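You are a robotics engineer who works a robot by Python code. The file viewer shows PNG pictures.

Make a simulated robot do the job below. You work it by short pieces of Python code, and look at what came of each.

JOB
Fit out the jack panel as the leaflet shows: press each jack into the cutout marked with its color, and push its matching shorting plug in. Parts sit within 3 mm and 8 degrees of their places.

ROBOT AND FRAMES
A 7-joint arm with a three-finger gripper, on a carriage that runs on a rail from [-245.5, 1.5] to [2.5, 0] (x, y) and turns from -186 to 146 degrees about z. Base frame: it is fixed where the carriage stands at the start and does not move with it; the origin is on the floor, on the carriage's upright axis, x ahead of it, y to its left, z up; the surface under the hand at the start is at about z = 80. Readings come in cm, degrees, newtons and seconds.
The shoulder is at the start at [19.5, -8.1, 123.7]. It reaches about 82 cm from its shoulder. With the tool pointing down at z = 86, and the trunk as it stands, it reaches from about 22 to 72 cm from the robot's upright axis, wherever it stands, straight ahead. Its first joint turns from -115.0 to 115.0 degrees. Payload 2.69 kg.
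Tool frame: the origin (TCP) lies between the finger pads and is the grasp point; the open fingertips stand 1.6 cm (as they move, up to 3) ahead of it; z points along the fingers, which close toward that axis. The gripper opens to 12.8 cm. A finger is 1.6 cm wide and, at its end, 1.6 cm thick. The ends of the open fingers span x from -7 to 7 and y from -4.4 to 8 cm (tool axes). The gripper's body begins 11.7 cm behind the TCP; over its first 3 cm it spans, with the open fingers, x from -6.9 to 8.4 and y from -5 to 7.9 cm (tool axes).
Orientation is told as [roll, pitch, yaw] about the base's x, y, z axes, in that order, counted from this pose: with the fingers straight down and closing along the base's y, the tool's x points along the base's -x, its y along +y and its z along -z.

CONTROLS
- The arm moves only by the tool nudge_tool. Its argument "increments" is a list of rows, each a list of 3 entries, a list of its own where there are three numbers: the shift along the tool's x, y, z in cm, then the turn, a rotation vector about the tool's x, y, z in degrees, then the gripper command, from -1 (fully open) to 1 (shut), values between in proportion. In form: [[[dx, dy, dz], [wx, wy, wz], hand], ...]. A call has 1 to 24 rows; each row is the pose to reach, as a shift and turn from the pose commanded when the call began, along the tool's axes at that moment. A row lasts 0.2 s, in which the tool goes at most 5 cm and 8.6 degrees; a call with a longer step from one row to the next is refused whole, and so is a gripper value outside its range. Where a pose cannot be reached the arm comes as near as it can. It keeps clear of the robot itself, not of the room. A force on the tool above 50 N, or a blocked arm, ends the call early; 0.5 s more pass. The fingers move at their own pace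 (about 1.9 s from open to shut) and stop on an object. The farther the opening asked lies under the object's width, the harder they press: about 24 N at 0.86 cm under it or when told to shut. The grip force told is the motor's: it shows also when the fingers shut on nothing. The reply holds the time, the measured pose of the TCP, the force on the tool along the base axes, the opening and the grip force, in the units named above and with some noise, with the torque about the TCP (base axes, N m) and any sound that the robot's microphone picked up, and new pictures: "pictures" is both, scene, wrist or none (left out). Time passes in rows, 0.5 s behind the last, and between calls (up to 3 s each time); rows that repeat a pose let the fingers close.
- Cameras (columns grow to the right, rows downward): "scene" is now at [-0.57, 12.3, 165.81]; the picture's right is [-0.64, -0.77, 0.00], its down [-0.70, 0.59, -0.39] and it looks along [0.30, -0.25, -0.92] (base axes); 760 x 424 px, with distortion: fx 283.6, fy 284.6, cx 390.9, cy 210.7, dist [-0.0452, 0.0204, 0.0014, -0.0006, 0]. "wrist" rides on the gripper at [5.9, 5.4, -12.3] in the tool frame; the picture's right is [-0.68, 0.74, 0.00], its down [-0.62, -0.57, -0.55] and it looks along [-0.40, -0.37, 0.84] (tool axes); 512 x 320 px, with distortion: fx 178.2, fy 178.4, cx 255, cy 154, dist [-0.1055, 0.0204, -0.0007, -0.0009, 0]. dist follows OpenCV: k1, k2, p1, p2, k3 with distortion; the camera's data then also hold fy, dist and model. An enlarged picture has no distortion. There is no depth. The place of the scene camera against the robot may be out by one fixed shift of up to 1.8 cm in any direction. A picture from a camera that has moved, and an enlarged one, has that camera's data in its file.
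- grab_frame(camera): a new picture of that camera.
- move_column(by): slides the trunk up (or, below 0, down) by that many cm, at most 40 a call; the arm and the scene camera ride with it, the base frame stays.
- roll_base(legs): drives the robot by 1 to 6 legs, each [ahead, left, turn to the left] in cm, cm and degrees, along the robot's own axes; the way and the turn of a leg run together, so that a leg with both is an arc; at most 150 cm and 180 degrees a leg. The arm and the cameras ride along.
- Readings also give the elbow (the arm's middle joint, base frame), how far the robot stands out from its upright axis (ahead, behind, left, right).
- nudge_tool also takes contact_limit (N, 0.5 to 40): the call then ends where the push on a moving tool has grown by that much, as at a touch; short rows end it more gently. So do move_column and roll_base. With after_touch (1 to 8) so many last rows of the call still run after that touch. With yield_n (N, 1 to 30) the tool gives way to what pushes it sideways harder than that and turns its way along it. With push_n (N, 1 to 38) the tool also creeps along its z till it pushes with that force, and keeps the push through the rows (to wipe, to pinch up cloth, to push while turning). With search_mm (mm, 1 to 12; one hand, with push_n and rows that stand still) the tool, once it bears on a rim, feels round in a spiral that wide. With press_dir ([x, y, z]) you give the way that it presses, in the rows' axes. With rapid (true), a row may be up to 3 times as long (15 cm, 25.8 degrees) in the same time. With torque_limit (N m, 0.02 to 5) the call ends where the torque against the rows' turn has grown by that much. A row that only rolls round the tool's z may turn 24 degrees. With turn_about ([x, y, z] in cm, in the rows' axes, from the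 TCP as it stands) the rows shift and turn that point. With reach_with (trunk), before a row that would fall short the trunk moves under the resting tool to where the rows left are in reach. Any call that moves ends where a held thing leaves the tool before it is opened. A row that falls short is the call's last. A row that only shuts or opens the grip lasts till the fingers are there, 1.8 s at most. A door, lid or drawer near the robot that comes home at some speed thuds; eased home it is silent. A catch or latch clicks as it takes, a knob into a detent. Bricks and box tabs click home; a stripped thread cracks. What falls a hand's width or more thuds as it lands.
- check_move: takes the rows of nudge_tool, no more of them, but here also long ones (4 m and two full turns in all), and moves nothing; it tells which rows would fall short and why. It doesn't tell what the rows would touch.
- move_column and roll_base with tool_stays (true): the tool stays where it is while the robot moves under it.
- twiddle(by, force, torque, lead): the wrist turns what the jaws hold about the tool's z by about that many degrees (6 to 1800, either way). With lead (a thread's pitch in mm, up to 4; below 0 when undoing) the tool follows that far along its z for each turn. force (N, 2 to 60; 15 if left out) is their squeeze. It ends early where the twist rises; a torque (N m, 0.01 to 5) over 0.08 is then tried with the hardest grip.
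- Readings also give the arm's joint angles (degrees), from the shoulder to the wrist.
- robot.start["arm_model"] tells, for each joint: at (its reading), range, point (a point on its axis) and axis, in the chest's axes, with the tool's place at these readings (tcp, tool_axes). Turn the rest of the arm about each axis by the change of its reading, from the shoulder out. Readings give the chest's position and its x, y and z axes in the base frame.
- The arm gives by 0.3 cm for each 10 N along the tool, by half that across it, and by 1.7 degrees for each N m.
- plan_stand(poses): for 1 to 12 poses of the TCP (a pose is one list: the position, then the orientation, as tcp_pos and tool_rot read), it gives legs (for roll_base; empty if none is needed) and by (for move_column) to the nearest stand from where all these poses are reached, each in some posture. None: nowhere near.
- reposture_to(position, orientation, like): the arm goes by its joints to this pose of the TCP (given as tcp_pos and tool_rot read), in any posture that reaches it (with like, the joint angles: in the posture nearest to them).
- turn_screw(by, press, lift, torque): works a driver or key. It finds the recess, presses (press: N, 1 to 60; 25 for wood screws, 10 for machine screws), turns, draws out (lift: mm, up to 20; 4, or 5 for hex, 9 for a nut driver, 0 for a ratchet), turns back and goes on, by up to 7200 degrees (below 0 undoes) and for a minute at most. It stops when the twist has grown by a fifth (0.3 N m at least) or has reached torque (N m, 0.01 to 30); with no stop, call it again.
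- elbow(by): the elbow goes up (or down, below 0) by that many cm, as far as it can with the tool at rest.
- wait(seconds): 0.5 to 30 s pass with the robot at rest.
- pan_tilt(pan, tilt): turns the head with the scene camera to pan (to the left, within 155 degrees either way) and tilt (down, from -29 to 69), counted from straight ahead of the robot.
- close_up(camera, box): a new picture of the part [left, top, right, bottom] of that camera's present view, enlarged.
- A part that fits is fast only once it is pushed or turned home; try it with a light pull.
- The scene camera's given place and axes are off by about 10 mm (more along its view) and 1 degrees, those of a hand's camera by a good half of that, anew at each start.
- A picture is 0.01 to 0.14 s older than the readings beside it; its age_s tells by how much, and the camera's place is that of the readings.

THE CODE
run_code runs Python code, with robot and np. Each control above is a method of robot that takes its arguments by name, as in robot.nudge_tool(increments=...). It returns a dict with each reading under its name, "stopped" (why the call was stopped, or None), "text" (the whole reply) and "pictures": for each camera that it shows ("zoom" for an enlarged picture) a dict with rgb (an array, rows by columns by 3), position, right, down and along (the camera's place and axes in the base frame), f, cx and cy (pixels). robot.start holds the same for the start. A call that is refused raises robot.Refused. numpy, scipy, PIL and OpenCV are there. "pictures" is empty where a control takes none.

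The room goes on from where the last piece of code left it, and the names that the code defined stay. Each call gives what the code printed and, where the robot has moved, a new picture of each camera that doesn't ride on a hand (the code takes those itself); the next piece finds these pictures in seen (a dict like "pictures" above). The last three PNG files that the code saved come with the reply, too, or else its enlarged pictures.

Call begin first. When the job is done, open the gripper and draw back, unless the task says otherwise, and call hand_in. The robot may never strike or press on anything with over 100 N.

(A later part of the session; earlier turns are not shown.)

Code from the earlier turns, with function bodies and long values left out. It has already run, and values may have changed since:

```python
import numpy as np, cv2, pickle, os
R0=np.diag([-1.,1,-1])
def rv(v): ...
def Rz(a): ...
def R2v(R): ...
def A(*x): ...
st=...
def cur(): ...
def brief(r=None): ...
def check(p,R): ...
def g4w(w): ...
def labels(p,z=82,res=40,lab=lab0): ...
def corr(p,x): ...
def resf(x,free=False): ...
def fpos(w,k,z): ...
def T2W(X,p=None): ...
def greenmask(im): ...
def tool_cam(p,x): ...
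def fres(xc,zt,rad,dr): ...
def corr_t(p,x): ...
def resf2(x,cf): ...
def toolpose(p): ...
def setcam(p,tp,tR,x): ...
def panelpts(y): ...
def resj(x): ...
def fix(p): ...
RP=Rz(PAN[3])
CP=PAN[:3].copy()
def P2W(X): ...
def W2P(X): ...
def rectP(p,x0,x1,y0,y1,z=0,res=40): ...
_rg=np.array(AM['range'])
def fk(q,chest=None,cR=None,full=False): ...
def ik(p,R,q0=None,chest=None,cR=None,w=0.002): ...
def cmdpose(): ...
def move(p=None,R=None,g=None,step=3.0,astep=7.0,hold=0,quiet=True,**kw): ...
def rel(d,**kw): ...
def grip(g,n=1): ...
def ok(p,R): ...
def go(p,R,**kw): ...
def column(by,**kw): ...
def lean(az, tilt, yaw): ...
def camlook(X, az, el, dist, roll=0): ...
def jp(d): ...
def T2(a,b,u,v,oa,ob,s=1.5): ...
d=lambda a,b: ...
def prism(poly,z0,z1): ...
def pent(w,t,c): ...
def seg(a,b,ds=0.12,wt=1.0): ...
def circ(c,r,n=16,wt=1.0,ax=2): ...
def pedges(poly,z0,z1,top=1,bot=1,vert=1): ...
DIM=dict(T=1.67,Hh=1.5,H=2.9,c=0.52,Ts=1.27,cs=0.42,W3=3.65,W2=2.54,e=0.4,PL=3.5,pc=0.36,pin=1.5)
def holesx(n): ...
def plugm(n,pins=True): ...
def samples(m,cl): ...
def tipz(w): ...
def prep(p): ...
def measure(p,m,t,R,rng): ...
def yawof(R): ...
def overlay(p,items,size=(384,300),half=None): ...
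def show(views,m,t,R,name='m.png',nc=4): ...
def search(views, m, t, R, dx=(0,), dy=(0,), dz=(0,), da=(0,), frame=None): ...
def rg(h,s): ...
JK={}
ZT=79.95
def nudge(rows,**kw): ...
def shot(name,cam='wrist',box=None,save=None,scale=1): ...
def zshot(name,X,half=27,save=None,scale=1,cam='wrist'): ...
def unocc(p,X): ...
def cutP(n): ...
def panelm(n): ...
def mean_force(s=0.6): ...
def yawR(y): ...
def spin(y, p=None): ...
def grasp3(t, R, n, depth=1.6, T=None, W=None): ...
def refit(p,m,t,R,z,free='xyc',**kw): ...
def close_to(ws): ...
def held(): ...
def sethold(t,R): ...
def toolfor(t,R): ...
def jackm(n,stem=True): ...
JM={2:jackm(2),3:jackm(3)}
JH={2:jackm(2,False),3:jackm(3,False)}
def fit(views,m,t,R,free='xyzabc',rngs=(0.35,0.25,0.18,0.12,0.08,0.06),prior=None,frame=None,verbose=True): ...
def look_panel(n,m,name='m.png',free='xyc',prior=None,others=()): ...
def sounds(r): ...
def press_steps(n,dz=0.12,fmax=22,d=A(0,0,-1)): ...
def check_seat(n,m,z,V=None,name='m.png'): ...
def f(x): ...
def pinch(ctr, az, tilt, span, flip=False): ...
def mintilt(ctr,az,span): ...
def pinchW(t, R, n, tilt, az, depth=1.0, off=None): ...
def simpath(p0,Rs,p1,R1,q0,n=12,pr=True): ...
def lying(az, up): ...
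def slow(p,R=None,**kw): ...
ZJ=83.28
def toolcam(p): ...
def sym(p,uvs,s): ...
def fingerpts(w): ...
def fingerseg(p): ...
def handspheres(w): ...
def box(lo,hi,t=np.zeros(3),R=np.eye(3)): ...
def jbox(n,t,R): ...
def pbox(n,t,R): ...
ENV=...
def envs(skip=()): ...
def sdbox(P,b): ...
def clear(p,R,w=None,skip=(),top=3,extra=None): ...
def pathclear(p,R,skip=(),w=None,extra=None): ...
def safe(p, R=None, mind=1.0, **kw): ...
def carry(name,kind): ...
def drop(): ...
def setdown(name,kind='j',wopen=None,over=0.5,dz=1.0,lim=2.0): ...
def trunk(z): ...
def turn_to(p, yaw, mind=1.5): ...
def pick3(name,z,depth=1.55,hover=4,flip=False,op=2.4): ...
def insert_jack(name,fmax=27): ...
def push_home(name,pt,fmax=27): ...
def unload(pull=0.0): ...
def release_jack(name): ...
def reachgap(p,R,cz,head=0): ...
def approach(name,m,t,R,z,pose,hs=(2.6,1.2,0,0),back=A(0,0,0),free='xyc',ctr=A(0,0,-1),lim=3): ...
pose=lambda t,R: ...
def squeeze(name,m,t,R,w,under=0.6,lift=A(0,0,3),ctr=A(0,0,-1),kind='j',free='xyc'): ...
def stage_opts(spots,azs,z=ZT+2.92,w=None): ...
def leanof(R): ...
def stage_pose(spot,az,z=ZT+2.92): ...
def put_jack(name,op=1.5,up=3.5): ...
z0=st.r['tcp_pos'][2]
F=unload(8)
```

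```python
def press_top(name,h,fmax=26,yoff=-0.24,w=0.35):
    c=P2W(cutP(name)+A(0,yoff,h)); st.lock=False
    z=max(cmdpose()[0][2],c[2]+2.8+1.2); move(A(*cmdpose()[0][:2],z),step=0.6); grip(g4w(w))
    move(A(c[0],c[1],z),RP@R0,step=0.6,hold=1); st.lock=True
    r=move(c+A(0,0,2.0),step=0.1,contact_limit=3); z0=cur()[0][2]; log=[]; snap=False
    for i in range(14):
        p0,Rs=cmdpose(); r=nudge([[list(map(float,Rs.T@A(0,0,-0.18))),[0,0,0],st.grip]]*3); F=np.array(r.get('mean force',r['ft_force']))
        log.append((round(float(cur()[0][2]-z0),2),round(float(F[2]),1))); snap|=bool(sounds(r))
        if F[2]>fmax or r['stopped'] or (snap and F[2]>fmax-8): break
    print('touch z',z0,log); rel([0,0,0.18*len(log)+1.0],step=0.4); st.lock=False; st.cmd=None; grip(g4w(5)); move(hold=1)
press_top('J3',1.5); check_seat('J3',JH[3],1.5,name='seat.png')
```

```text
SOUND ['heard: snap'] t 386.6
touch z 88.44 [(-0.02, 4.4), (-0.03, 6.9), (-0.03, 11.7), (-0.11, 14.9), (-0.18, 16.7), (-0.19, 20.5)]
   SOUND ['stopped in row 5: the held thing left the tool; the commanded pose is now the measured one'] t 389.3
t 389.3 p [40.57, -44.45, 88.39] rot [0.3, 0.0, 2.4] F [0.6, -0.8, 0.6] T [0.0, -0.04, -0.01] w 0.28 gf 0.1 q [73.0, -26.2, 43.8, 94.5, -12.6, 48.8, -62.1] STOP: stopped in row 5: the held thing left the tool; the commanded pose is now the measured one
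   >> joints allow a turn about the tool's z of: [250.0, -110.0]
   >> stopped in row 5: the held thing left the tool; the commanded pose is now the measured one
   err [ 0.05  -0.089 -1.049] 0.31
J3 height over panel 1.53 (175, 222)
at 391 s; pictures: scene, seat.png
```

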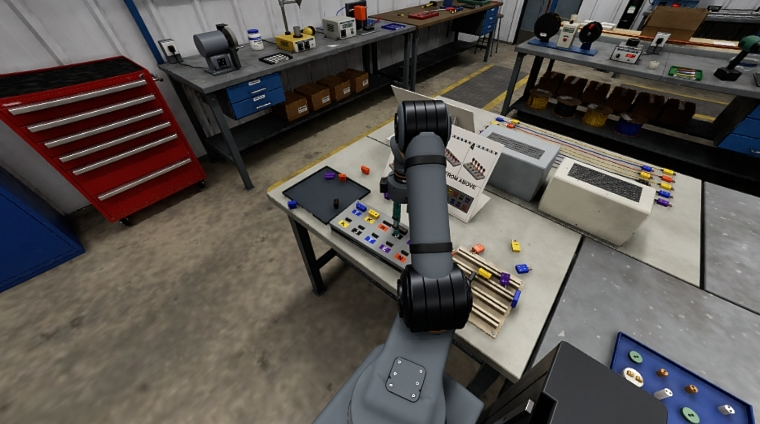

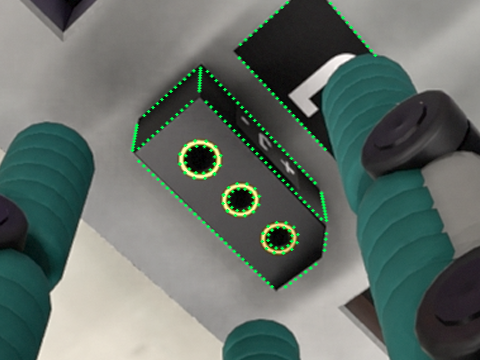

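```python
rel([0,0,3],step=0.6)
def plan_far(name,azs,tilts,fn,op=1.3):
    t,R=JK[name]
    for az in azs:
        for tilt in tilts:
            gp,gR,w=fn(t,R,az,tilt); _,wz=reachgap(gp,gR,0); g,_=reachgap(gp,gR,wz)
            if g>0.7: print(name,az,tilt,round(g,2),round(wz,1),clear(gp,gR,w+op,skip=('j'+name,))); break
plan_far('N2',(-52.7,-48),range(40,76,2),lambda t,R,az,tilt:pinchW(t,R,2,tilt,az,depth=0.85,off=0.35))
def goto_far(gp,gR,w,cz,op=1.3,h=3.2):
    az,tilt=leanof(gR); drop(); st.lock=False
    safe(A(*cmdpose()[0][:2],max(96,cmdpose()[0][2])),mind=0.3)
    if leanof(cmdpose()[1])[1]<5: turn_to(A(54,-38,98),-100)
    safe(A(68,-41,100+max(0,st.r['chest position'][2]-cz)*0.8),lean(az,35,az-90)); grip(g4w(w+op)); trunk(cz)
    print(check(gp,gR))
    safe(gp+A(-1.5,1,8),gR); safe(gp+A(0,0,h),gR,mind=0.3,step=0.6); brief()
t,R=JK['N2']; pose=lambda t,R: pinchW(t,R,2,54,-51,depth=0.85,off=0.35)
goto_far(*pose(t,R),102)
t,R=approach('N2',JM[2],t,R,ZJ,pose,hs=(3.0,1.8))
```

```text
N2 -52.7 52 0.83 102.0 [(0.28, 'jE3', 'Btip'), (0.38, 'rimB', 'Ctip'), (1.02, 'tray', 'Btip')]
N2 -48 50 0.72 102.8 [(0.31, 'jE3', 'Btip'), (0.39, 'rimB', 'Ctip'), (1.03, 'tray', 'Btip')]
every row is in reach
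t 410.4 p [78.88, -53.12, 87.96] rot [53.9, -0.2, -141.3] F [-0.3, -0.2, -0.4] T [0.04, 0.02, -0.02] w 4.94 gf 0.1 q [29.3, 3.8, 68.4, 42.1, -48.4, 25.8, 133.8] STOP: None
   >> joints allow a turn about the tool's z of: [70.0, -310.0]
fit [ 79.084 -53.44   83.28 ] rot [0. 0. 0.] yaw 37.1 inl (101, 117)
fit [ 79.083 -53.457  83.28 ] rot [0. 0. 0.] yaw 37.3 inl (137, 155)
at 412 s; pictures: scene, m.png
```

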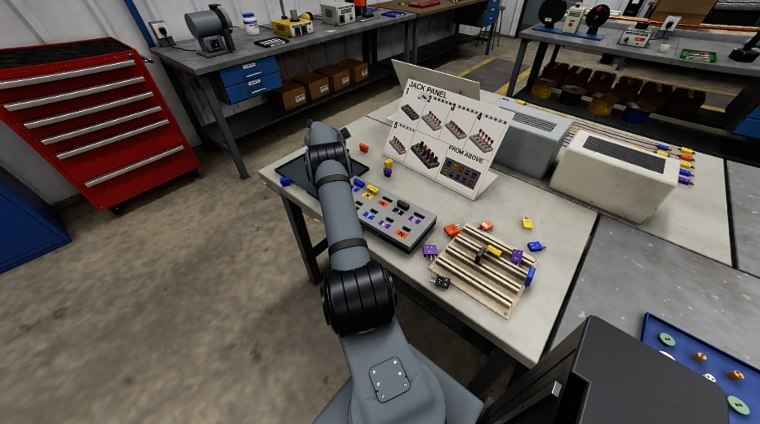

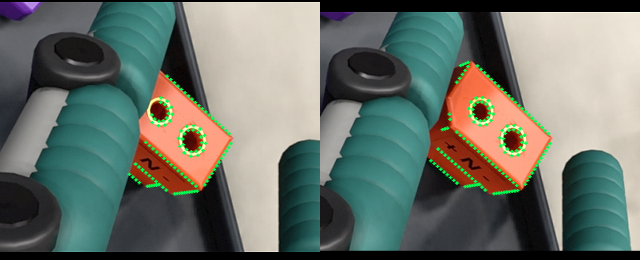

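```python
t,R=approach('N2',JM[2],t,R,ZJ,pose,hs=(0.8,0,0))
if not st.r['stopped']:
    t2,R2=squeeze('N2',JM[2],t,R,pose(t,R)[2])
    safe(cmdpose()[0]+A(-4,3,6),mind=0.3)
    stage_opts([(34,-57),(36,-53)],[-40,-20,0])
```

```text
fit [ 79.147 -53.498  83.28 ] rot [0. 0. 0.] yaw 36.9 inl (161, 184)
TOUCH
t 414.8 p [78.71, -53.07, 85.08] rot [54.0, -0.1, -140.9] F [-0.5, 0.1, 2.0] T [-0.11, 0.04, -0.04] w 4.94 gf 0.0 q [25.0, 9.6, 70.5, 44.6, -53.3, 20.4, 141.3] STOP: stopped in row 4: the force on the tool changed by as much as was asked; the commanded pose now lies on the row's line, as far along as the tool got
   >> joints allow a turn about the tool's z of: [70.0, -320.0]
   >> stopped in row 4: the force on the tool changed by as much as was asked; the commanded pose now lies on the row's line, as far along as the tool got
fit [ 79.17  -53.467  83.28 ] rot [0. 0. 0.] yaw 37.0 inl (172, 197)
at 415 s; pictures: scene, m.png
```

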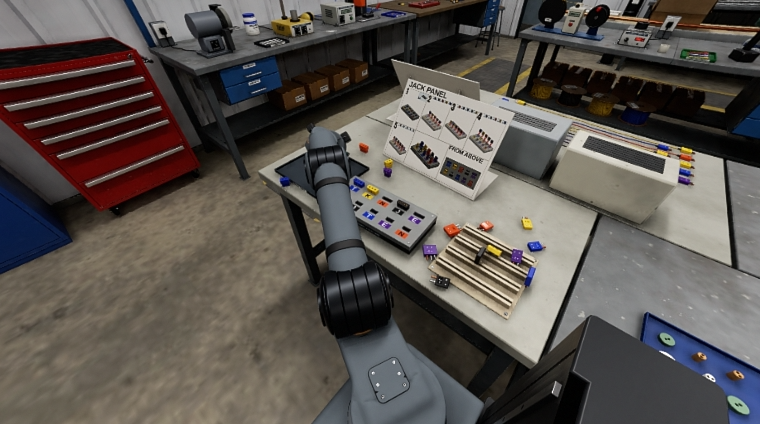

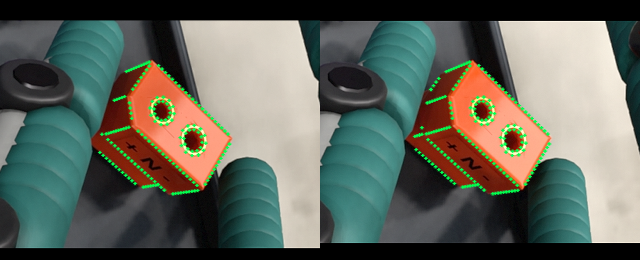

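```python
rel([0,0,0.15],step=0.2); gp,gR,w=pose(t,R); grip(g4w(w+0.55))
r=move(gp+A(0,0,0.08),gR,step=0.1,contact_limit=2); print(r['stopped'],cmdpose()[0]-gp)
for k in ('rimF','rimB','rimL','rimR'):
    c_,R_,h_=ENV[k]; ENV[k]=(c_+A(0,0,0.5),R_,h_)
t2,R2=squeeze('N2',JM[2],t,R,w)
safe(cmdpose()[0]+A(-4,3,6),mind=0.3)
stage_opts([(34,-57),(36,-53)],[-40,-20,0])
```

```text
None [0.   0.   0.08]
grip 3.51 expected 3.64 11.3 [-0.01, -0.03, 0.17]
fit [ 79.132 -53.542  83.28 ] rot [0. 0. 0.] yaw 36.9 inl (108, 148)
fit [ 79.149 -53.552  86.269] rot [1.169 0.668 0.002] yaw 38.2 inl (114, 146)
turned in hand by [1.176 0.655 1.287] shift [ 0.017 -0.01  -0.011] w 3.51 11.8
(34, -57) -40 yaw 48 [(1.8, 'panel', 'Bprox'), (4.36, 'rack', 'Cprox')] [ 63.  25.  36. 132. 109.  55. -93.] 0.0
(34, -57) -20 yaw 68 [(2.85, 'panel', 'Bprox'), (5.36, 'leaflet', 'Ctip')] [ 80.   8.  41. 117.  79.  57. -78.] 0.0
(34, -57) 0 yaw 88 [(4.58, 'rack', 'Bprox'), (4.63, 'panel', 'Bk1')] [ 88.  -0.  51.  92.  48.  71. -66.] 0.0
(36, -53) -40 yaw 48 [(-0.53, 'panel', 'Bmid'), (3.23, 'jJ3', 'Bk1')] [  59.   28.   34.  141.  115.   59. -101.] 0.0
(36, -53) -20 yaw 68 [(-0.16, 'panel', 'Bmid'), (4.26, 'jJ3', 'Bk1')] [ 75.  11.  38. 127.  87.  58. -87.] 0.0
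(36, -53) 0 yaw 88 [(0.72, 'panel', 'Bk1'), (4.84, 'jJ3', 'Btip')] [ 86.  -0.  46. 105.  56.  67. -73.] 0.0
at 429 s; pictures: scene, g.png
```

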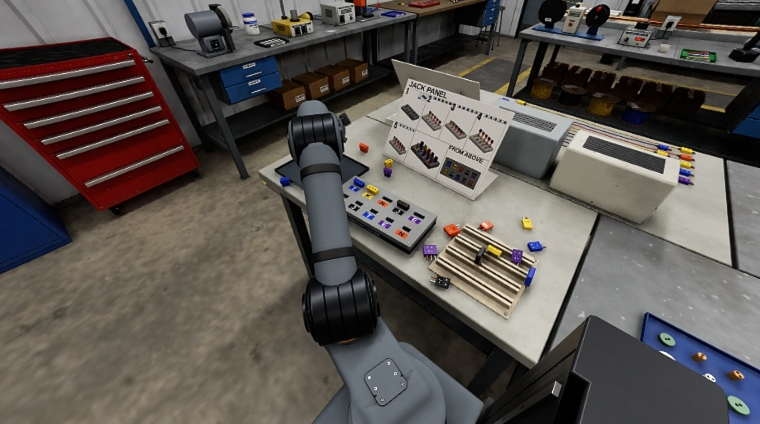

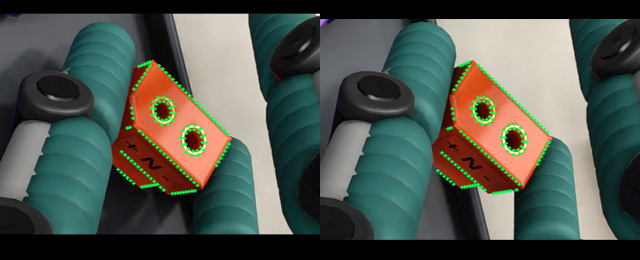

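```python
def stage(name,spot,az,z=ZT+2.92,mid=30):
    sp,sR=stage_pose(spot,az,z); a0,_=leanof(cmdpose()[1]); print(clear(sp,sR,st.r['grip_width']+1.5,skip=st.skip+('table',)))
    trunk(max(104,st.r['chest position'][2]))
    safe(A(64,-42,100),lean(-40,mid,-130))
    safe(A(sp[0]+4,-50,100),lean(az-3,mid,az-93))
    safe(sp+A(0,0,9),sR); safe(sp+A(0,0,1),sR,mind=0.4); brief()
stage('N2',(33,-59),-20); put_jack('N2')
safe(cmdpose()[0]+A(0,2,8))
def pinchL(t,R,n,tilt,az,zc=-0.7,dz=0.05):
    # lying jack, across the head's length
    return pinch(t+R@A(0,0,zc)+A(0,0,dz),az,tilt,DIM['W%d'%n]+DIM['e'])
plan_far('E3',(-53.4,-50,-46),range(50,80,2),lambda t,R,az,tilt:pinchL(t,R,3,tilt,az,dz=0.3))
```

```text
[(3.43, 'leaflet', 'Ctip'), (4.89, 'panel', 'Bprox'), (4.99, 'rack', 'Bprox')]
t 442.4 p [32.17, -58.62, 85.38] rot [53.9, 0.2, -109.8] F [-0.2, -0.4, 0.3] T [-0.01, 0.02, -0.02] w 3.51 gf 11.4 q [95.6, -12.4, 45.3, 110.5, 82.2, 54.6, -73.9] STOP: None
   >> joints allow a turn about the tool's z of: [240.0, -100.0]
touch [ 32.872 -58.951  82.833] [-0.8, 0.7, 0.2]
fit [ 32.85  -58.921  82.833] rot [ 0.  0. -0.] yaw 68.2 inl (178, 216)
E3 -53.4 70 0.88 93.4 [(0.07, 'tray', 'Btip'), (0.48, 'table', 'Btip'), (0.93, 'rimB', 'Ctip')]
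E3 -50 66 0.74 95.3 [(0.08, 'tray', 'Btip'), (0.49, 'table', 'Btip'), (0.78, 'rimB', 'Ctip')]
E3 -46 64 0.89 96.2 [(0.09, 'tray', 'Btip'), (0.5, 'table', 'Btip'), (0.6, 'rimB', 'Ctip')]
at 452 s; pictures: scene, put.png
```

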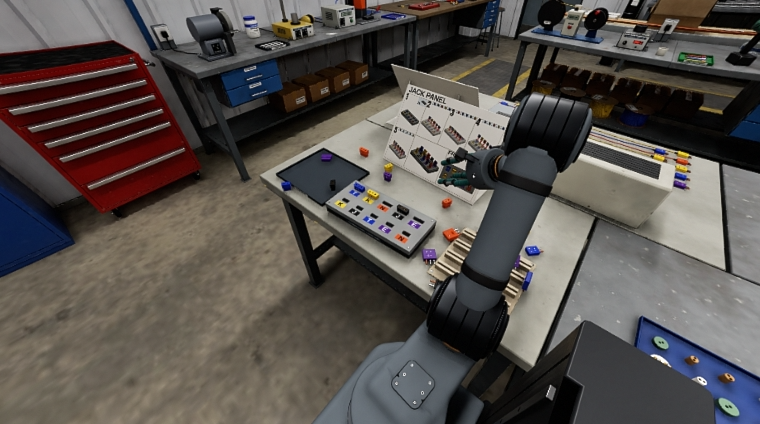

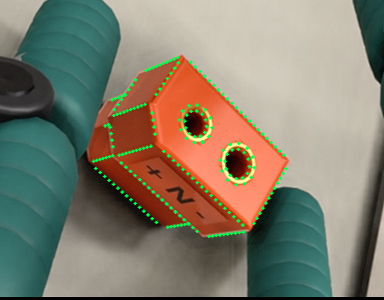

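```python
safe(A(42,-50,100),lean(-23,30,-113),mind=3)
t,R=JK['E3']; pose=lambda t,R: pinchL(t,R,3,69,-50,zc=-0.65,dz=0.42)
goto_far(*pose(t,R),96,op=1.1)
t,R=approach('E3',JM[3],t,R,None,pose,hs=(3.0,1.8,1.0),ctr=A(0,0,-1.3)); brief()
```

```text
every row is in reach
t 468.3 p [84.29, -51.1, 87.13] rot [69.1, 0.2, -140.2] F [0.7, 0.1, 0.5] T [0.01, -0.01, 0.01] w 6.03 gf 0.0 q [8.8, 24.3, 77.6, 24.2, -63.7, 21.6, 147.8] STOP: None
   >> joints allow a turn about the tool's z of: [40.0, -350.0]
fit [ 85.734 -52.448  81.2  ] rot [72.331 53.556  0.   ] yaw -143.5 inl (49, 117)
fit not used
fit [ 85.65  -52.491  81.2  ] rot [72.539 53.273  0.   ] yaw -143.7 inl (81, 135)
fit [ 85.659 -52.53   81.2  ] rot [72.267 53.642 -0.   ] yaw -143.4 inl (110, 163)
t 471.2 p [84.46, -50.82, 84.9] rot [69.1, -0.3, -140.2] F [-0.8, -0.5, 0.1] T [0.01, -0.02, 0.02] w 6.03 gf 0.0 q [7.8, 25.3, 81.7, 20.5, -65.2, 21.5, 149.0] STOP: None
   >> joints allow a turn about the tool's z of: [40.0, -360.0]
at 471 s; pictures: scene, m.png
```

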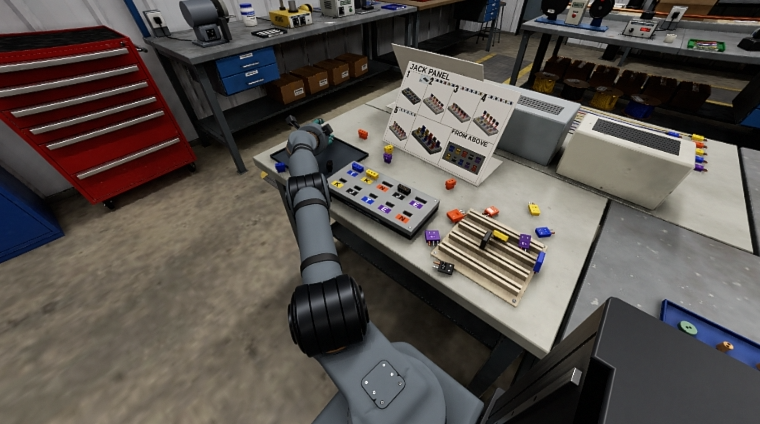

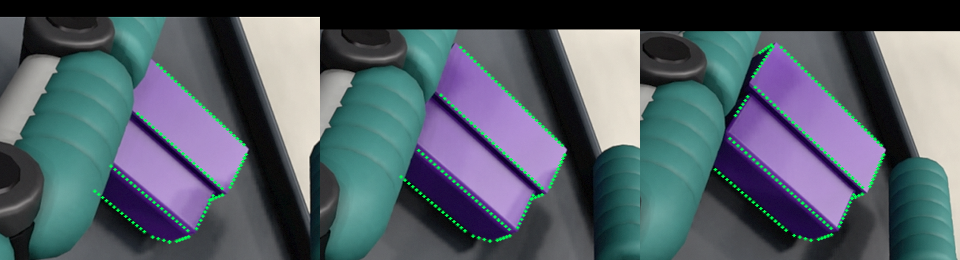

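```python
t,R=approach('E3',JM[3],t,R,None,pose,hs=(0.4,0),ctr=A(0,0,-1.3),lim=2)
if st.r['stopped']: rel([0,0,0.12],step=0.2)
t2,R2=squeeze('E3',JM[3],t,R,pose(t,R)[2],ctr=A(0,0,-1.3))
```

```text
fit [ 85.69  -52.663  81.2  ] rot [72.502 53.324  0.   ] yaw -143.7 inl (124, 181)
fit [ 85.621 -52.494  81.2  ] rot [72.417 53.44  -0.   ] yaw -143.6 inl (135, 183)
grip 4.85 expected 4.92 11.8 [-0.06, -0.07, -0.15]
fit [ 85.652 -52.7    81.2  ] rot [72.687 53.071 -0.   ] yaw -143.9 inl (85, 146)
fit [ 85.643 -52.697  84.166] rot [74.779 54.468  0.047] yaw -143.9 inl (101, 147)
turned in hand by [ 2.064  1.434 -0.037] shift [-0.008  0.003 -0.034] w 4.85 11.4
at 481 s; pictures: scene, m.png, g.png
```

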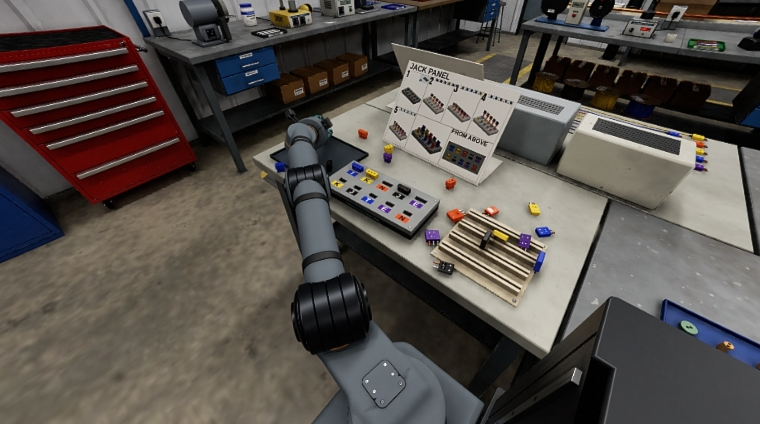

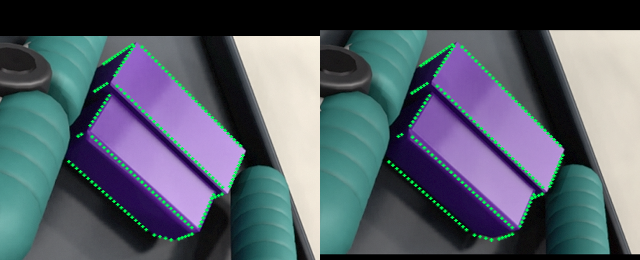

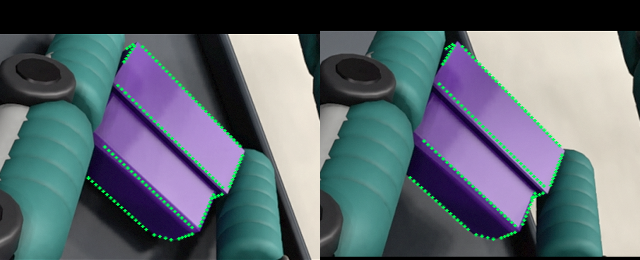

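```python
safe(cmdpose()[0]+A(-4,3,7),mind=0.3)
def stage_pose(spot,az,z=ZT+2.92):
    return toolfor(A(*spot,z),Rz(az-leanof(cmdpose()[1])[0])@held()[1])
for spot in [(46,-54.5),(47,-55.5),(49,-55),(45,-56.5)]:
    for az in (0,6,12):
        gp,gR=stage_pose(spot,az,ZT+0.84); print(spot,az,clear(gp,gR,6.0,skip=st.skip+('table',)),ik(gp,gR,[80,0,50,90,68,78,-80],chest=A(2.3,0,104))[0].round(0))
```

```text
(46, -54.5) 0 [(0.79, 'jN2', 'Cprox'), (1.65, 'panel', 'Bprox'), (3.56, 'rack', 'body')] [ 80.  -0.  63.  94.  68.  79. -88.]
(46, -54.5) 6 [(1.14, 'jN2', 'Cprox'), (2.47, 'panel', 'Bprox'), (3.91, 'rack', 'body')] [ 82.  -2.  67.  83.  59.  83. -82.]
(46, -54.5) 12 [(0.76, 'jN2', 'palm'), (2.98, 'panel', 'Bk1'), (4.3, 'leaflet', 'body')] [ 83.  -3.  71.  71.  49.  89. -77.]
(47, -55.5) 0 [(1.01, 'jN2', 'palm'), (2.69, 'panel', 'Bprox'), (3.96, 'rack', 'body')] [ 80.  -1.  65.  90.  68.  79. -85.]
(47, -55.5) 6 [(0.55, 'jN2', 'palm'), (3.51, 'panel', 'Bprox'), (4.55, 'rack', 'body')] [ 81.  -2.  69.  79.  58.  83. -79.]
(47, -55.5) 12 [(0.44, 'jN2', 'palm'), (3.23, 'leaflet', 'body'), (4.02, 'panel', 'Bk1')] [ 82.  -3.  74.  65.  49.  89. -73.]
(49, -55) 0 [(1.03, 'jN2', 'palm'), (2.28, 'panel', 'Bprox'), (4.61, 'rack', 'body')] [ 78.  -1.  65.  90.  71.  77. -85.]
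(49, -55) 6 [(0.51, 'jN2', 'palm'), (3.1, 'panel', 'Bprox'), (5.13, 'rack', 'body')] [ 79.  -2.  68.  79.  61.  81. -78.]
(49, -55) 12 [(0.47, 'jN2', 'palm'), (3.55, 'leaflet', 'body'), (3.61, 'panel', 'Bk1')] [ 80.  -3.  73.  66.  51.  88. -73.]
(45, -56.5) 0 [(0.71, 'jN2', 'Cprox'), (3.47, 'rack', 'body'), (3.6, 'panel', 'Bprox')] [ 82.  -0.  66.  87.  65.  80. -84.]
(45, -56.5) 6 [(1.07, 'jN2', 'Cprox'), (4.03, 'leaflet', 'Cprox'), (4.22, 'rack', 'body')] [ 83.  -2.  70.  76.  55.  85. -78.]
(45, -56.5) 12 [(1.06, 'jN2', 'palm'), (2.45, 'leaflet', 'body'), (4.93, 'panel', 'Bk1')] [ 84.  -2.  75.  61.  46.  92. -73.]
at 483 s; pictures: scene
```

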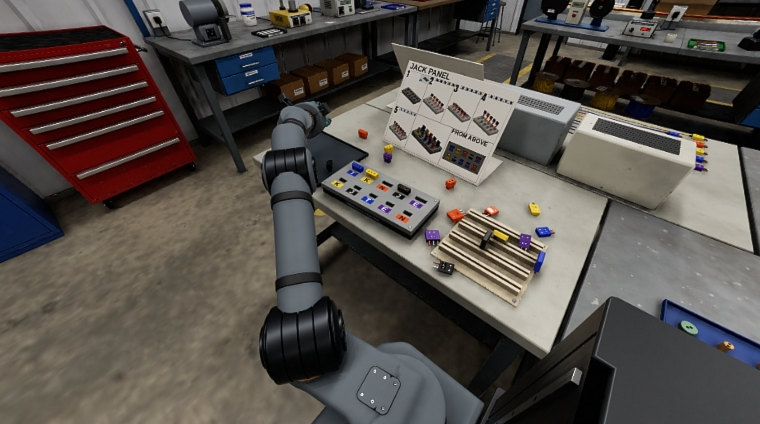

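```python
az0,tl0=leanof(cmdpose()[1]); sR=lean(2,52,2-90); Rj=sR@st.hold[1]
Cn=np.array([[x,y,z] for x in (-2,2) for y in (-.84,.84) for z in (0,-1.5)]); low=(Cn@Rj.T)[:,2].min()
sp,sR=toolfor(A(46,-55,ZT-low),Rj); print(clear(sp,sR,6.2,skip=st.skip,top=4))
trunk(104); safe(A(64,-42,100),lean(-40,30,-130)); safe(A(49,-50,100),lean(-1,30,-91))
safe(sp+A(0,0,9),sR); safe(sp+A(0,0,1),sR,mind=0.4)
r=setdown('E3'); st.lock=True; t,R=held(); w=st.r['grip_width']
grip(g4w(w+0.35),2); grip(g4w(w+1.2),2); rel([0,0,1.5],step=0.4); p=zshot('h',t,27)
Rl=lying(np.degrees(np.arctan2(R[1,2],R[0,2])),-1); t0=A(t[0],t[1],ZT+0.84)
t2,R2=search([p],JM[3],t0,Rl,rg(0.6,0.08),rg(0.6,0.08),da=rg(8,2)); t2,R2=fit([p],JM[3],t2,R2,'xyc',rngs=(0.15,0.1,0.06)); show([p],JM[3],t2,R2); JK['E3']=(t2,R2); st.lock=False
```

```text
[(0.44, 'table', 'Btip'), (2.56, 'panel', 'Bprox'), (4.22, 'jN2', 'Cprox'), (4.8, 'jJ3', 'Bprox')]
touch [ 45.973 -54.892  80.663] [-0.6, 0.5, 0.8]
fit [ 45.814 -54.834  80.79 ] rot [ 2.772 89.957  0.   ] yaw -91.8 inl (54, 116)
at 502 s; pictures: scene, m.png
```

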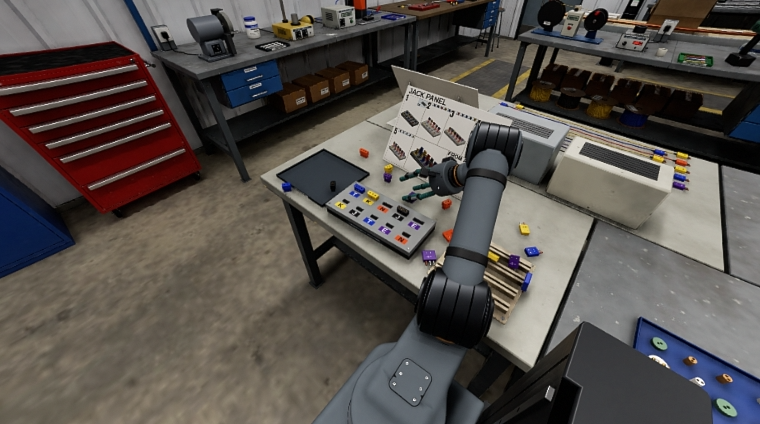

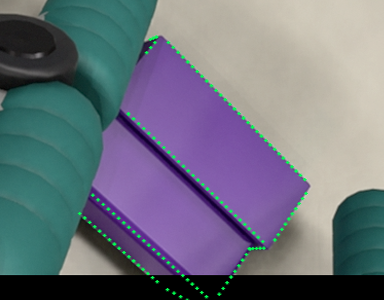

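```python
rel([0,0,3],step=0.5); drop(); safe(cmdpose()[0]+A(0,2,8)); trunk(113)
safe(A(44,-50,99),yawR(-88),mind=3)
def azz(R): return float(np.degrees(np.arctan2(R[1,2],R[0,2])))
t,R=JK['E3']; pose=lambda t,R: pinch(A(*(t+R@A(0,0,-0.75))[:2],ZT+0.98),azz(R),0,4.05)
gp,gR,w=pose(t,R); grip(g4w(w+1.6)); print(clear(gp,gR,w+1.6,skip=('jE3',)))
safe(gp+A(0,0,4),gR)
t,R=approach('E3',JM[3],t,R,None,pose,hs=(3.5,1.5,0.4,0),ctr=A(0,0,-1.3),lim=2)
if st.r['stopped']: rel([0,0,0.12],step=0.2)
t2,R2=squeeze('E3',JM[3],t,R,w,ctr=A(0,0,-1.3),under=0.8)
```

```text
[(0.3, 'table', 'Atip'), (2.4, 'panel', 'Bk1'), (3.93, 'jE2', 'Ak1')]
fit [ 45.812 -54.852  80.79 ] rot [ 2.78  89.957  0.   ] yaw -91.8 inl (194, 277)
fit [ 45.881 -54.782  80.79 ] rot [ 2.779 89.957 -0.   ] yaw -91.8 inl (194, 274)
fit [ 45.838 -54.919  80.79 ] rot [ 2.796 89.957 -0.   ] yaw -91.8 inl (188, 283)
fit [ 45.839 -54.876  80.79 ] rot [ 2.884 89.954 -0.   ] yaw -91.8 inl (191, 276)
grip 4.82 expected 4.92 16.2 [-0.05, 0.0, -0.08]
fit [ 45.858 -54.951  80.79 ] rot [ 3.401 89.936  0.   ] yaw -92.2 inl (151, 219)
fit [ 45.856 -54.955  83.797] rot [ 3.001 89.524 -0.29 ] yaw -92.1 inl (157, 219)
turned in hand by [-0.387 -0.412  0.06 ] shift [-0.002 -0.004  0.007] w 4.82 15.9
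at 529 s; pictures: scene, m.png, g.png
```

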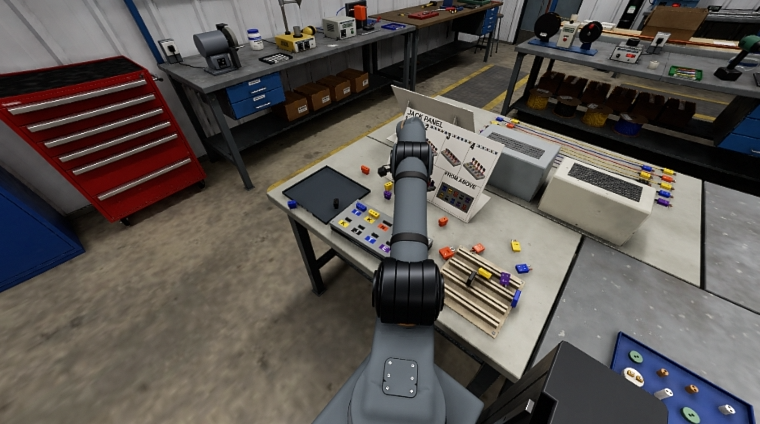

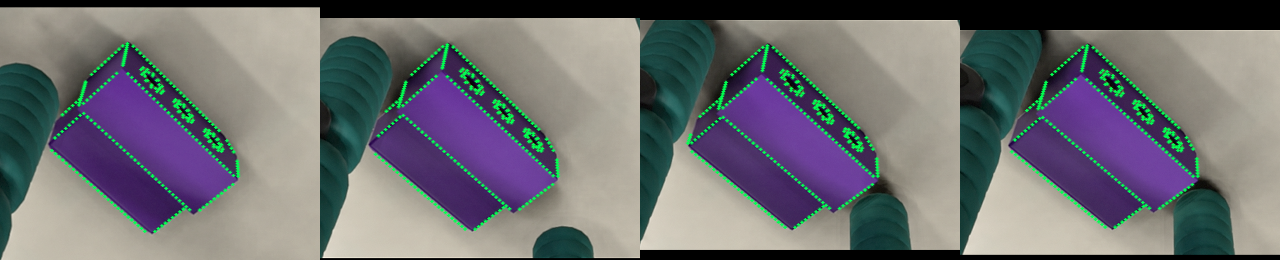

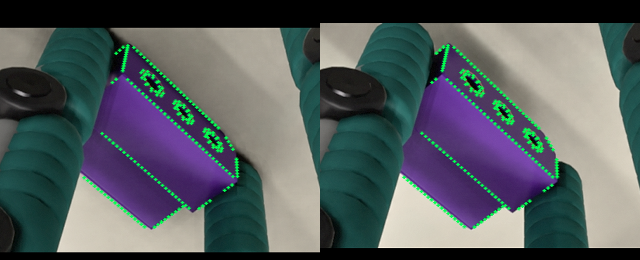

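```python
safe(cmdpose()[0]+A(0,3,10),mind=0.5)
for az in (-90,-70,-55):
    Rj=Rz(az-90); sp,sR=toolfor(P2W([11,3.7,2.92]),Rj); print(az,leanof(sR),clear(sp,sR,6.2,skip=st.skip))
az=-65; sp,sR=toolfor(P2W([11,3.7,2.92]),Rz(az-90))
Q=simpath(*cmdpose(),A(56,-36,99),lean(az,10,az-90),st.r['joint angles'],n=3)
Q=simpath(A(56,-36,99),lean(az,10,az-90),sp+A(0,0,8),sR,Q[-1],n=6)
Q=simpath(sp+A(0,0,8),sR,sp,sR,Q[-1],n=2)
```

```text
-90 (np.float64(-90.0), np.float64(90.0)) [(0.61, 'panel', 'Bk1'), (4.53, 'table', 'Bk1'), (4.87, 'rimL', 'Bk1')]
-70 (np.float64(-70.0), np.float64(90.0)) [(0.46, 'panel', 'Ck1'), (4.33, 'table', 'Cprox'), (5.76, 'rimL', 'Btip')]
-55 (np.float64(-55.000000000000014), np.float64(90.0)) [(0.46, 'panel', 'Ck1'), (4.33, 'table', 'Cprox'), (6.13, 'rimL', 'Btip')]
0 [ 59.  -7.  55.  50. -26.  90.  14.] 0.0
1 [ 54.  -8.  44.  70. -20.  73.  46.] 0.0
2 [ 47.  -7.  36.  83. -19.  63.  77.] 0.0
3 [ 38.  -4.  32.  89. -23.  59. 110.] 0.0
0 [ 38.  -4.  32.  89. -23.  59. 110.] 0.0
1 [ 30.   0.  24. 110. -36.  34. 138.] 0.0
2 [-17.  60.  30. 110. -73.  16. 172.] 0.01
3 [-78. 118.  55.  71. -78.  23. 172.] 0.01
4 [-104.  135.   74.   42.  -86.   38.  172.] 2.26
5 [-109.  135.  101.    2.  -98.   49.  171.] 3.36
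6 [-112.  135.  102.    2. -108.   56.  172.] 6.01
0 [-112.  135.  102.    2. -108.   56.  172.] 6.01
1 [-112.  135.  105.    2. -107.   55.  172.] 7.14
2 [-112.  135.  107.    2. -105.   54.  172.] 8.46
at 535 s; pictures: scene
```

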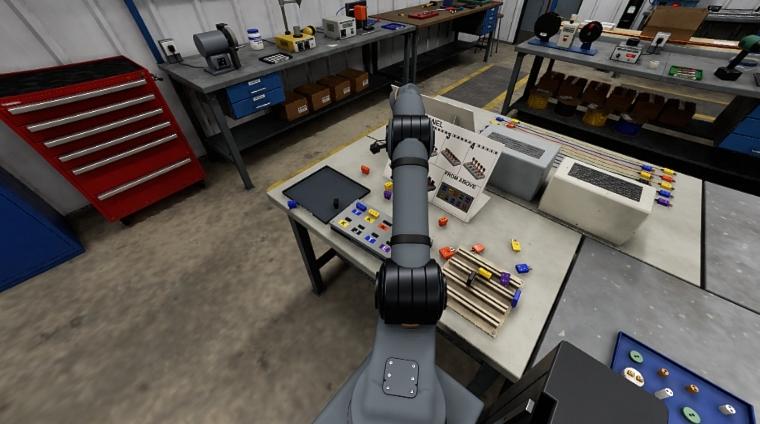

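```python
def iks(p,R,cz=None,cx=2.3,n=40,head=0):
    rs=np.random.RandomState(0); out=[]
    ch=A(cx,0,cz or st.r['chest position'][2])
    for i in range(n):
        q0=rs.uniform(_rg[:,0]*0.8,_rg[:,1]*0.8); wc=p-R[:,2]*28; q0[0]=-np.degrees(np.arctan2(wc[1],wc[0]-cx-6))-head*0; q0[1]=0; q0[2]=50; q0[3]=90
        q,e=ik(p,R,q0,chest=ch,cR=Rz(head),w=A(0.01,0.01,1e-4,1e-4,1e-4,1e-4,1e-4))
        if e<0.05 and all(np.abs(q-o)[4:].max()>25 for o in out): out.append(q)
    return [q.round(0) for q in out]
for az in (-90,-65,-40,-20):
    sp,sR=toolfor(P2W([11,3.7,2.92]),Rz(az-90))
    for cz in (95,113): print(az,cz,iks(sp,sR,cz,n=14))
```

```text
-90 95 [array([   4.,    0.,   52.,  115., -129.,  108., -137.]), array([   4.,    0.,   52.,  115.,  121., -108.,  112.])]
-90 113 [array([   4.,    0.,   87.,   91., -129.,  109., -128.]), array([   4.,    0.,   87.,   91.,  121., -109.,  123.])]
-65 95 [array([  10.,   -0.,   49.,  147.,   99., -123.,  145.]), array([  13.,   -5.,   49.,  147., -164.,  122., -119.])]
-65 113 [array([  10.,    0.,   89.,  119.,  108., -134.,  163.]), array([  17.,  -12.,   89.,  119., -164.,  130., -113.])]
-40 95 []
-40 113 []
-20 95 []
-20 113 [array([  35.,   27.,   93.,  127.,   24., -164.,  135.]), array([ 35.,  27.,  93., 127.,  56., 164., 166.])]
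at 535 s; pictures: none, as the robot has not moved
```

```python
def jmove(p,R,like,mind=4,step=1.6,astep=5,dry=False):
    q0=np.array(st.r['joint angles'],float); q1,e=ik(p,R,like); assert e<0.05,(q1,e)
    pc,Rc=cmdpose(); pf,Rf=fk(q0); dp=pc-pf; dR=R2v(Rc@Rf.T)
    ss=np.linspace(0,1,400); P=[fk(q0+(q1-q0)*s) for s in ss]; P=[(a+dp*(1-s),rv(dR*(1-s))@b) for (a,b),s in zip(P,ss)]
    W=[P[0]]; last=0
    for i in range(1,400):
        if np.linalg.norm(P[i][0]-W[-1][0])>step or np.linalg.norm(R2v(W[-1][1].T@P[i][1]))>astep or np.abs(q1-q0).max()*(i-last)/400>7 or i==399: W.append(P[i]); last=i
    c=min(clear(a,b,skip=st.skip,extra=st.extra,top=1)[0] for a,b in W[1:]); print('jmove to',q1.round(0),len(W),'rows, clearance',c)
    if dry: return
    if c[0]<mind: raise RuntimeError('too near')
    W=W[1:]
    while W:
        p0,Rs=cmdpose(); ch,W=W[:16],W[16:]
        rows=[[list(map(float,Rs.T@(a-p0))),list(map(float,R2v(Rs.T@b))),float(st.grip)] for a,b in ch]
        t_=robot.check_move(increments=rows)['text']
        if 'every row' not in t_: raise RuntimeError(t_)
        r=nudge(rows)
        if r['stopped']: brief(); raise RuntimeError('stopped')
sp,sR=toolfor(P2W([11,3.7,2.92]),Rz(180))
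safe(A(56,-34,103),yawR(-20)); brief()
jmove(sp+A(0,2,12),sR,[4,0,70,91,-129,109,-128],dry=True)
jmove(sp+A(0,2,12),sR,[4,0,70,91,-129,109,-128]); brief()
```

```text
t 540.6 p [55.98, -33.99, 103.02] rot [-0.1, 0.0, -19.8] F [0.6, 0.2, 0.0] T [-0.07, 0.02, -0.01] w 4.82 gf 16.2 q [52.3, -22.9, 37.8, 66.8, -26.7, 89.9, -35.9] STOP: None
   >> joints allow a turn about the tool's z of: [210.0, -130.0]
jmove to [   2.   -1.   64.  111. -127.  109. -131.] 39 rows, clearance (8.73, 'panel', 'Ctip')
jmove to [   2.   -1.   64.  111. -127.  109. -131.] 39 rows, clearance (8.73, 'panel', 'Ctip')
t 552.3 p [57.08, -29.49, 99.85] rot [90.1, -0.3, 179.8] F [0.1, -0.5, 0.2] T [-0.03, 0.01, -0.03] w 4.77 gf 16.2 q [22.8, -30.4, 64.2, 106.0, -118.6, 111.3, -136.1] STOP: None
   >> joints allow a turn about the tool's z of: [360.0, -40.0]
at 553 s; pictures: scene
```

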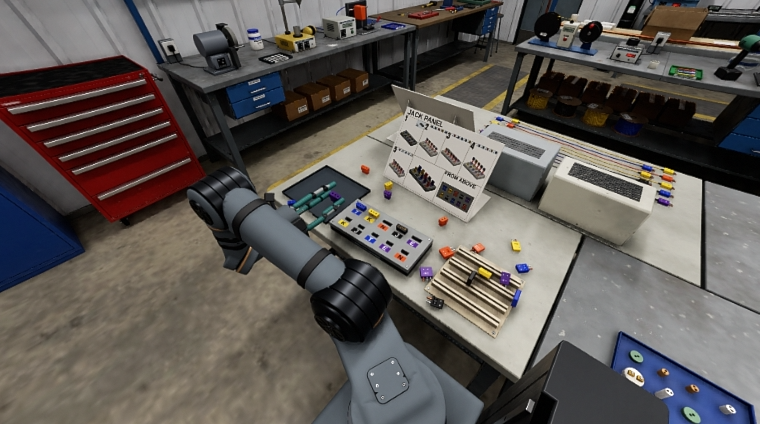

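```python
t,R=held(); p=zshot('h',t-A(0,0,1.2),27); st.lock=True; p=zshot('h',t-A(0,0,1.2),27); t2,R2=fit([p],JM[3],t,R,'xyzabc',rngs=(0.3,0.2,0.12,0.08,0.05),prior=(0.05,3)); st.lock=False
print(R2v(R2@R.T)); 
if np.linalg.norm(R2v(R2@R.T))>5: raise RuntimeError('turned')
safe(sp+A(0,0,1),sR,mind=0.4); brief(); put_jack('E3',op=1.3,up=0.3)
safe(cmdpose()[0]+A(0,4,0.7),mind=0.2,step=0.4); safe(cmdpose()[0]+A(0,0,10))
```

```text
fit [ 57.067 -31.85   99.001] rot [-0.053  0.202  0.   ] yaw -179.7 inl (166, 217)
[0.007 0.253 0.379]
t 559.7 p [57.14, -31.54, 88.87] rot [89.9, -0.4, -180.0] F [-0.7, -0.1, -0.5] T [0.04, -0.01, -0.02] w 4.78 gf 15.4 q [22.2, -26.1, 85.1, 90.0, -121.6, 109.8, -130.8] STOP: None
   >> joints allow a turn about the tool's z of: [360.0, -40.0]
touch [ 57.104 -33.87   86.868] [0.0, 0.0, 1.3]
fit [ 57.106 -33.852  86.868] rot [ 0.  0. -0.] yaw 180.0 inl (176, 267)
at 571 s; pictures: scene, put.png
```

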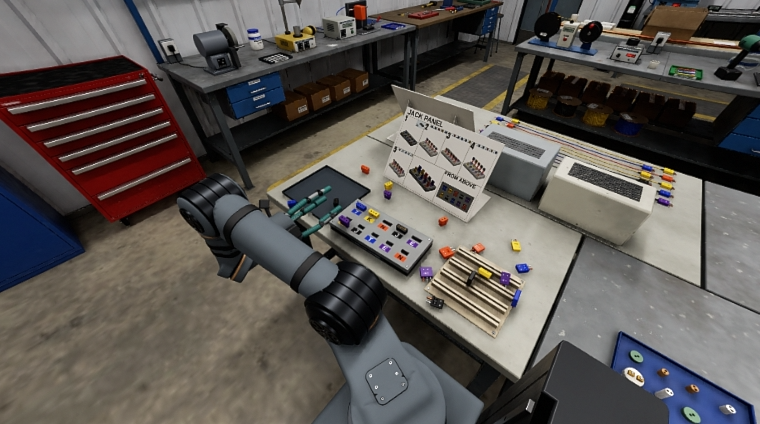

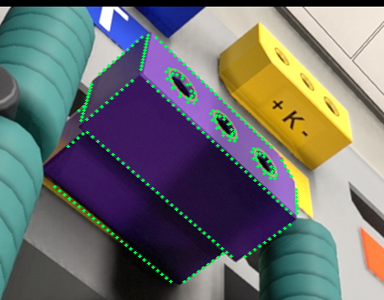

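```python
jmove(A(56,-34,103),yawR(-20),[52,-23,38,67,-27,90,-36])
turn_to(A(57,-34,97),180); pick3('E3',86.93,depth=1.4)
def do_insert(name):
    s_=insert_jack(name)
    if st.hold is not None and (cur()[0]+cur()[1]@st.hold[0])[2]<CP[2]+2.0:
        release_jack(name)
        if not s_: press_top(name,1.5); rel([0,0,2],step=0.6); check_seat(name,JH[int(name[1])],1.5,name='seat.png')
    else: print('NOT IN')
do_insert('E3'); brief()
```

```text
jmove to [ 52. -23.  38.  67. -26.  90. -36.] 39 rows, clearance (6.56, 'jE3', 'Ctip')
fit [ 56.999 -33.868  86.93 ] rot [ 0.  0. -0.] yaw -179.8 inl (234, 266)
fit [ 57.026 -33.872  86.93 ] rot [0. 0. 0.] yaw -179.6 inl (226, 267)
fit [ 56.987 -33.812  86.93 ] rot [0. 0. 0.] yaw -179.9 inl (225, 270)
grip 2.71 expected 2.77 19.4 [0.12, -0.08, 0.0]
fit [ 56.969 -33.748  89.43 ] rot [0. 0. 0.] yaw -179.8 inl (121, 174)
in hand [-0.018  0.483  1.563] [ 0.    -0.    -0.147]
fit [ 34.572 -44.365  87.817] rot [0. 0. 0.] yaw 3.1 inl (112, 172)
fit [ 34.576 -44.412  84.059] rot [-0.053  0.072  0.   ] yaw 2.4 inl (240, 248)
part in panel frame [-0.007  0.044  3.758] [ 0.05  -0.075  0.666]  panel shift [ 0.039 -0.034 -0.013]
fit [ 34.58  -44.408  87.229] rot [-0.053  0.072  0.   ] yaw 2.4 inl (114, 172)
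fit [ 34.648 -44.415  84.068] rot [-0.097  0.098  0.   ] yaw 2.2 inl (220, 235)
part in panel frame [-0.073  0.005  3.161] [ 0.043 -0.027  0.171]  panel shift [ 0.111 -0.037 -0.004]
first resistance at height 2.68
on the rim?
NOT IN
t 610.9 p [34.6, -44.87, 88.31] rot [0.1, 0.1, 1.4] F [0.7, -0.4, 0.4] T [-0.05, 0.0, 0.0] w 2.71 gf 19.2 q [67.8, -11.8, 38.0, 107.1, -10.6, 40.6, -67.8] STOP: stopped in row 8: the force on the tool changed by as much as was asked; the commanded pose now lies on the row's line, as far along as the tool got
   >> joints allow a turn about the tool's z of: [260.0, -110.0]
   >> stopped in row 8: the force on the tool changed by as much as was asked; the commanded pose now lies on the row's line, as far along as the tool got
at 611 s; pictures: scene, pick.png, ins.png
```

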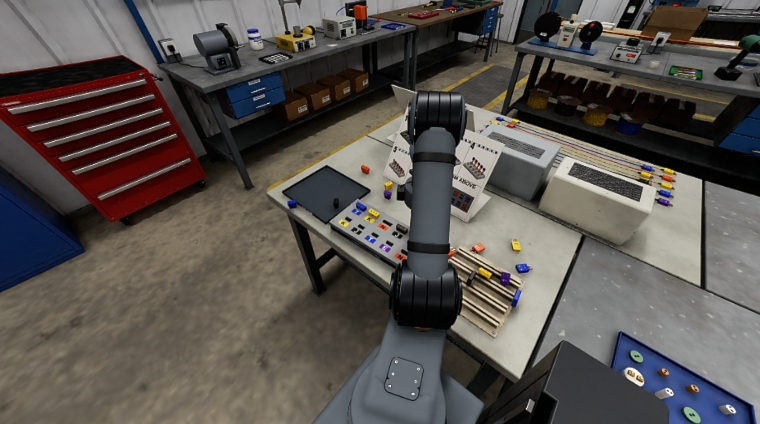

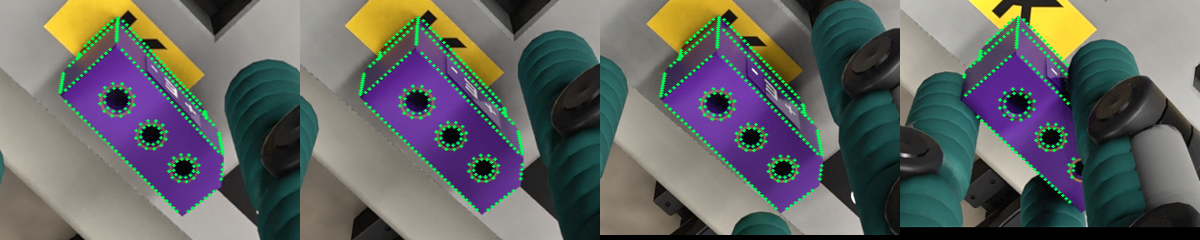

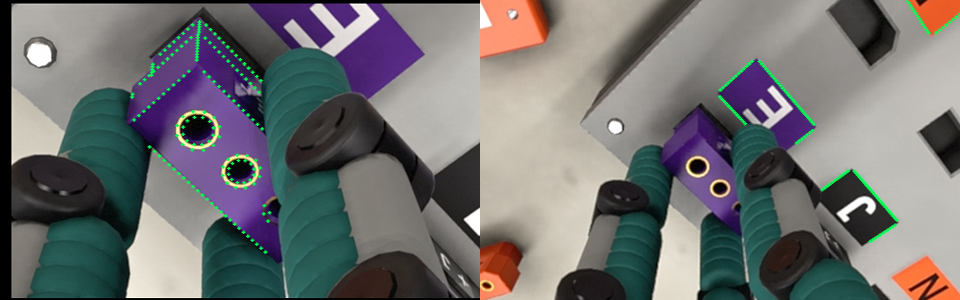

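```python
press_steps(5,dz=0.12,fmax=9)
p=zshot('j',cur()[0]-A(0,0,2.6),27,save='z1.png')
```

```text
cmd z 88.19 meas [34.6, -44.87, 88.31] F [-0.08 -0.14  2.71] T [0.01, 0.01, 0.04] [] 
cmd z 88.07 meas [34.63, -44.92, 88.12] F [ 0.3  -0.43  3.44] T [0.04, -0.02, 0.06] [] 
cmd z 87.95 meas [34.63, -44.91, 88.08] F [-0.33 -0.18  4.09] T [-0.01, 0.02, 0.07] [] 
cmd z 87.83 meas [34.62, -44.84, 88.11] F [-0.29  0.    6.07] T [0.0, 0.03, 0.05] [] 
cmd z 87.71 meas [34.58, -44.91, 88.11] F [0.16 0.06 8.1 ] T [0.05, 0.02, 0.08] []
at 614 s; pictures: scene, z1.png
```

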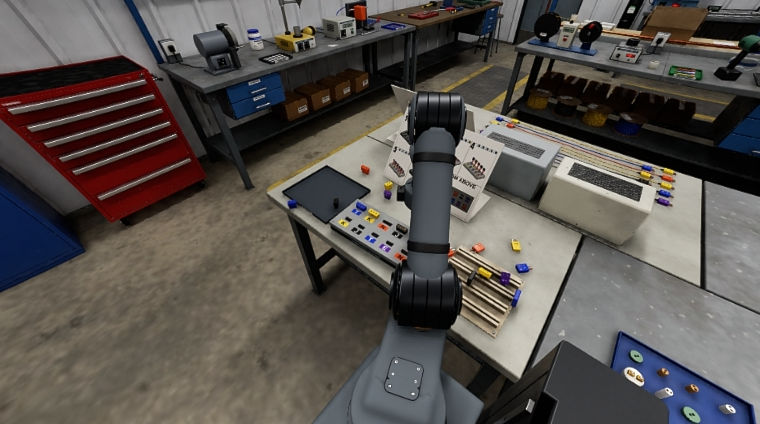

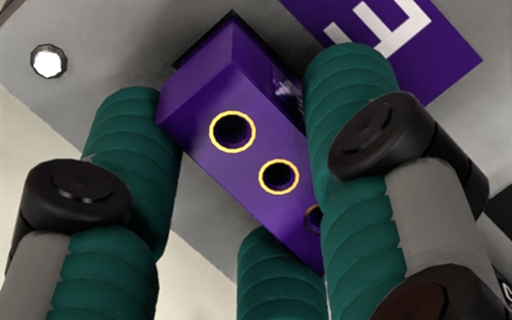

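```python
p0,Rs=cmdpose(); move(p0,Rz(0.8)@Rs,hold=1); print(st.r['ft_torque'])
s_=push_home('E3',P2W(cutP('E3'))); release_jack('E3')
if not s_: press_top('E3',1.5); rel([0,0,2],step=0.6); check_seat('E3',JH[3],1.5,name='seat.png')
src=open('lib7.py').read().replace("look_panel(name,m,name='ins.png',others=oth)","look_panel(name,m,name='ins.png',others=oth,free='xyc',prior=(1,0.12))").replace("if h>2.66:","if h>2.76:").replace("rngs=(0.2,0.12,0.08,0.05)); sethold(t2,R2)","rngs=(0.2,0.12,0.08,0.05),prior=(1,0.25)); sethold(t2,R2)")
exec(src); open('lib7.py','w').write(src)
```

```text
[0.03, 0.01, 0.0]
   SOUND ['heard: snap'] t 619.8
[(2.18, 5.5), (1.97, 8.6), (1.92, 11.9), (1.86, 14.1), (1.81, 16.2), (1.84, 19.6), (1.4, 15.2), (1.4, 19.3)] side [-0.35 -0.07]
pull test [ 0.65 -0.03 -3.06] moved 0.0
E3 height over panel 1.53 (165, 222)
at 629 s; pictures: scene, seat.png
```

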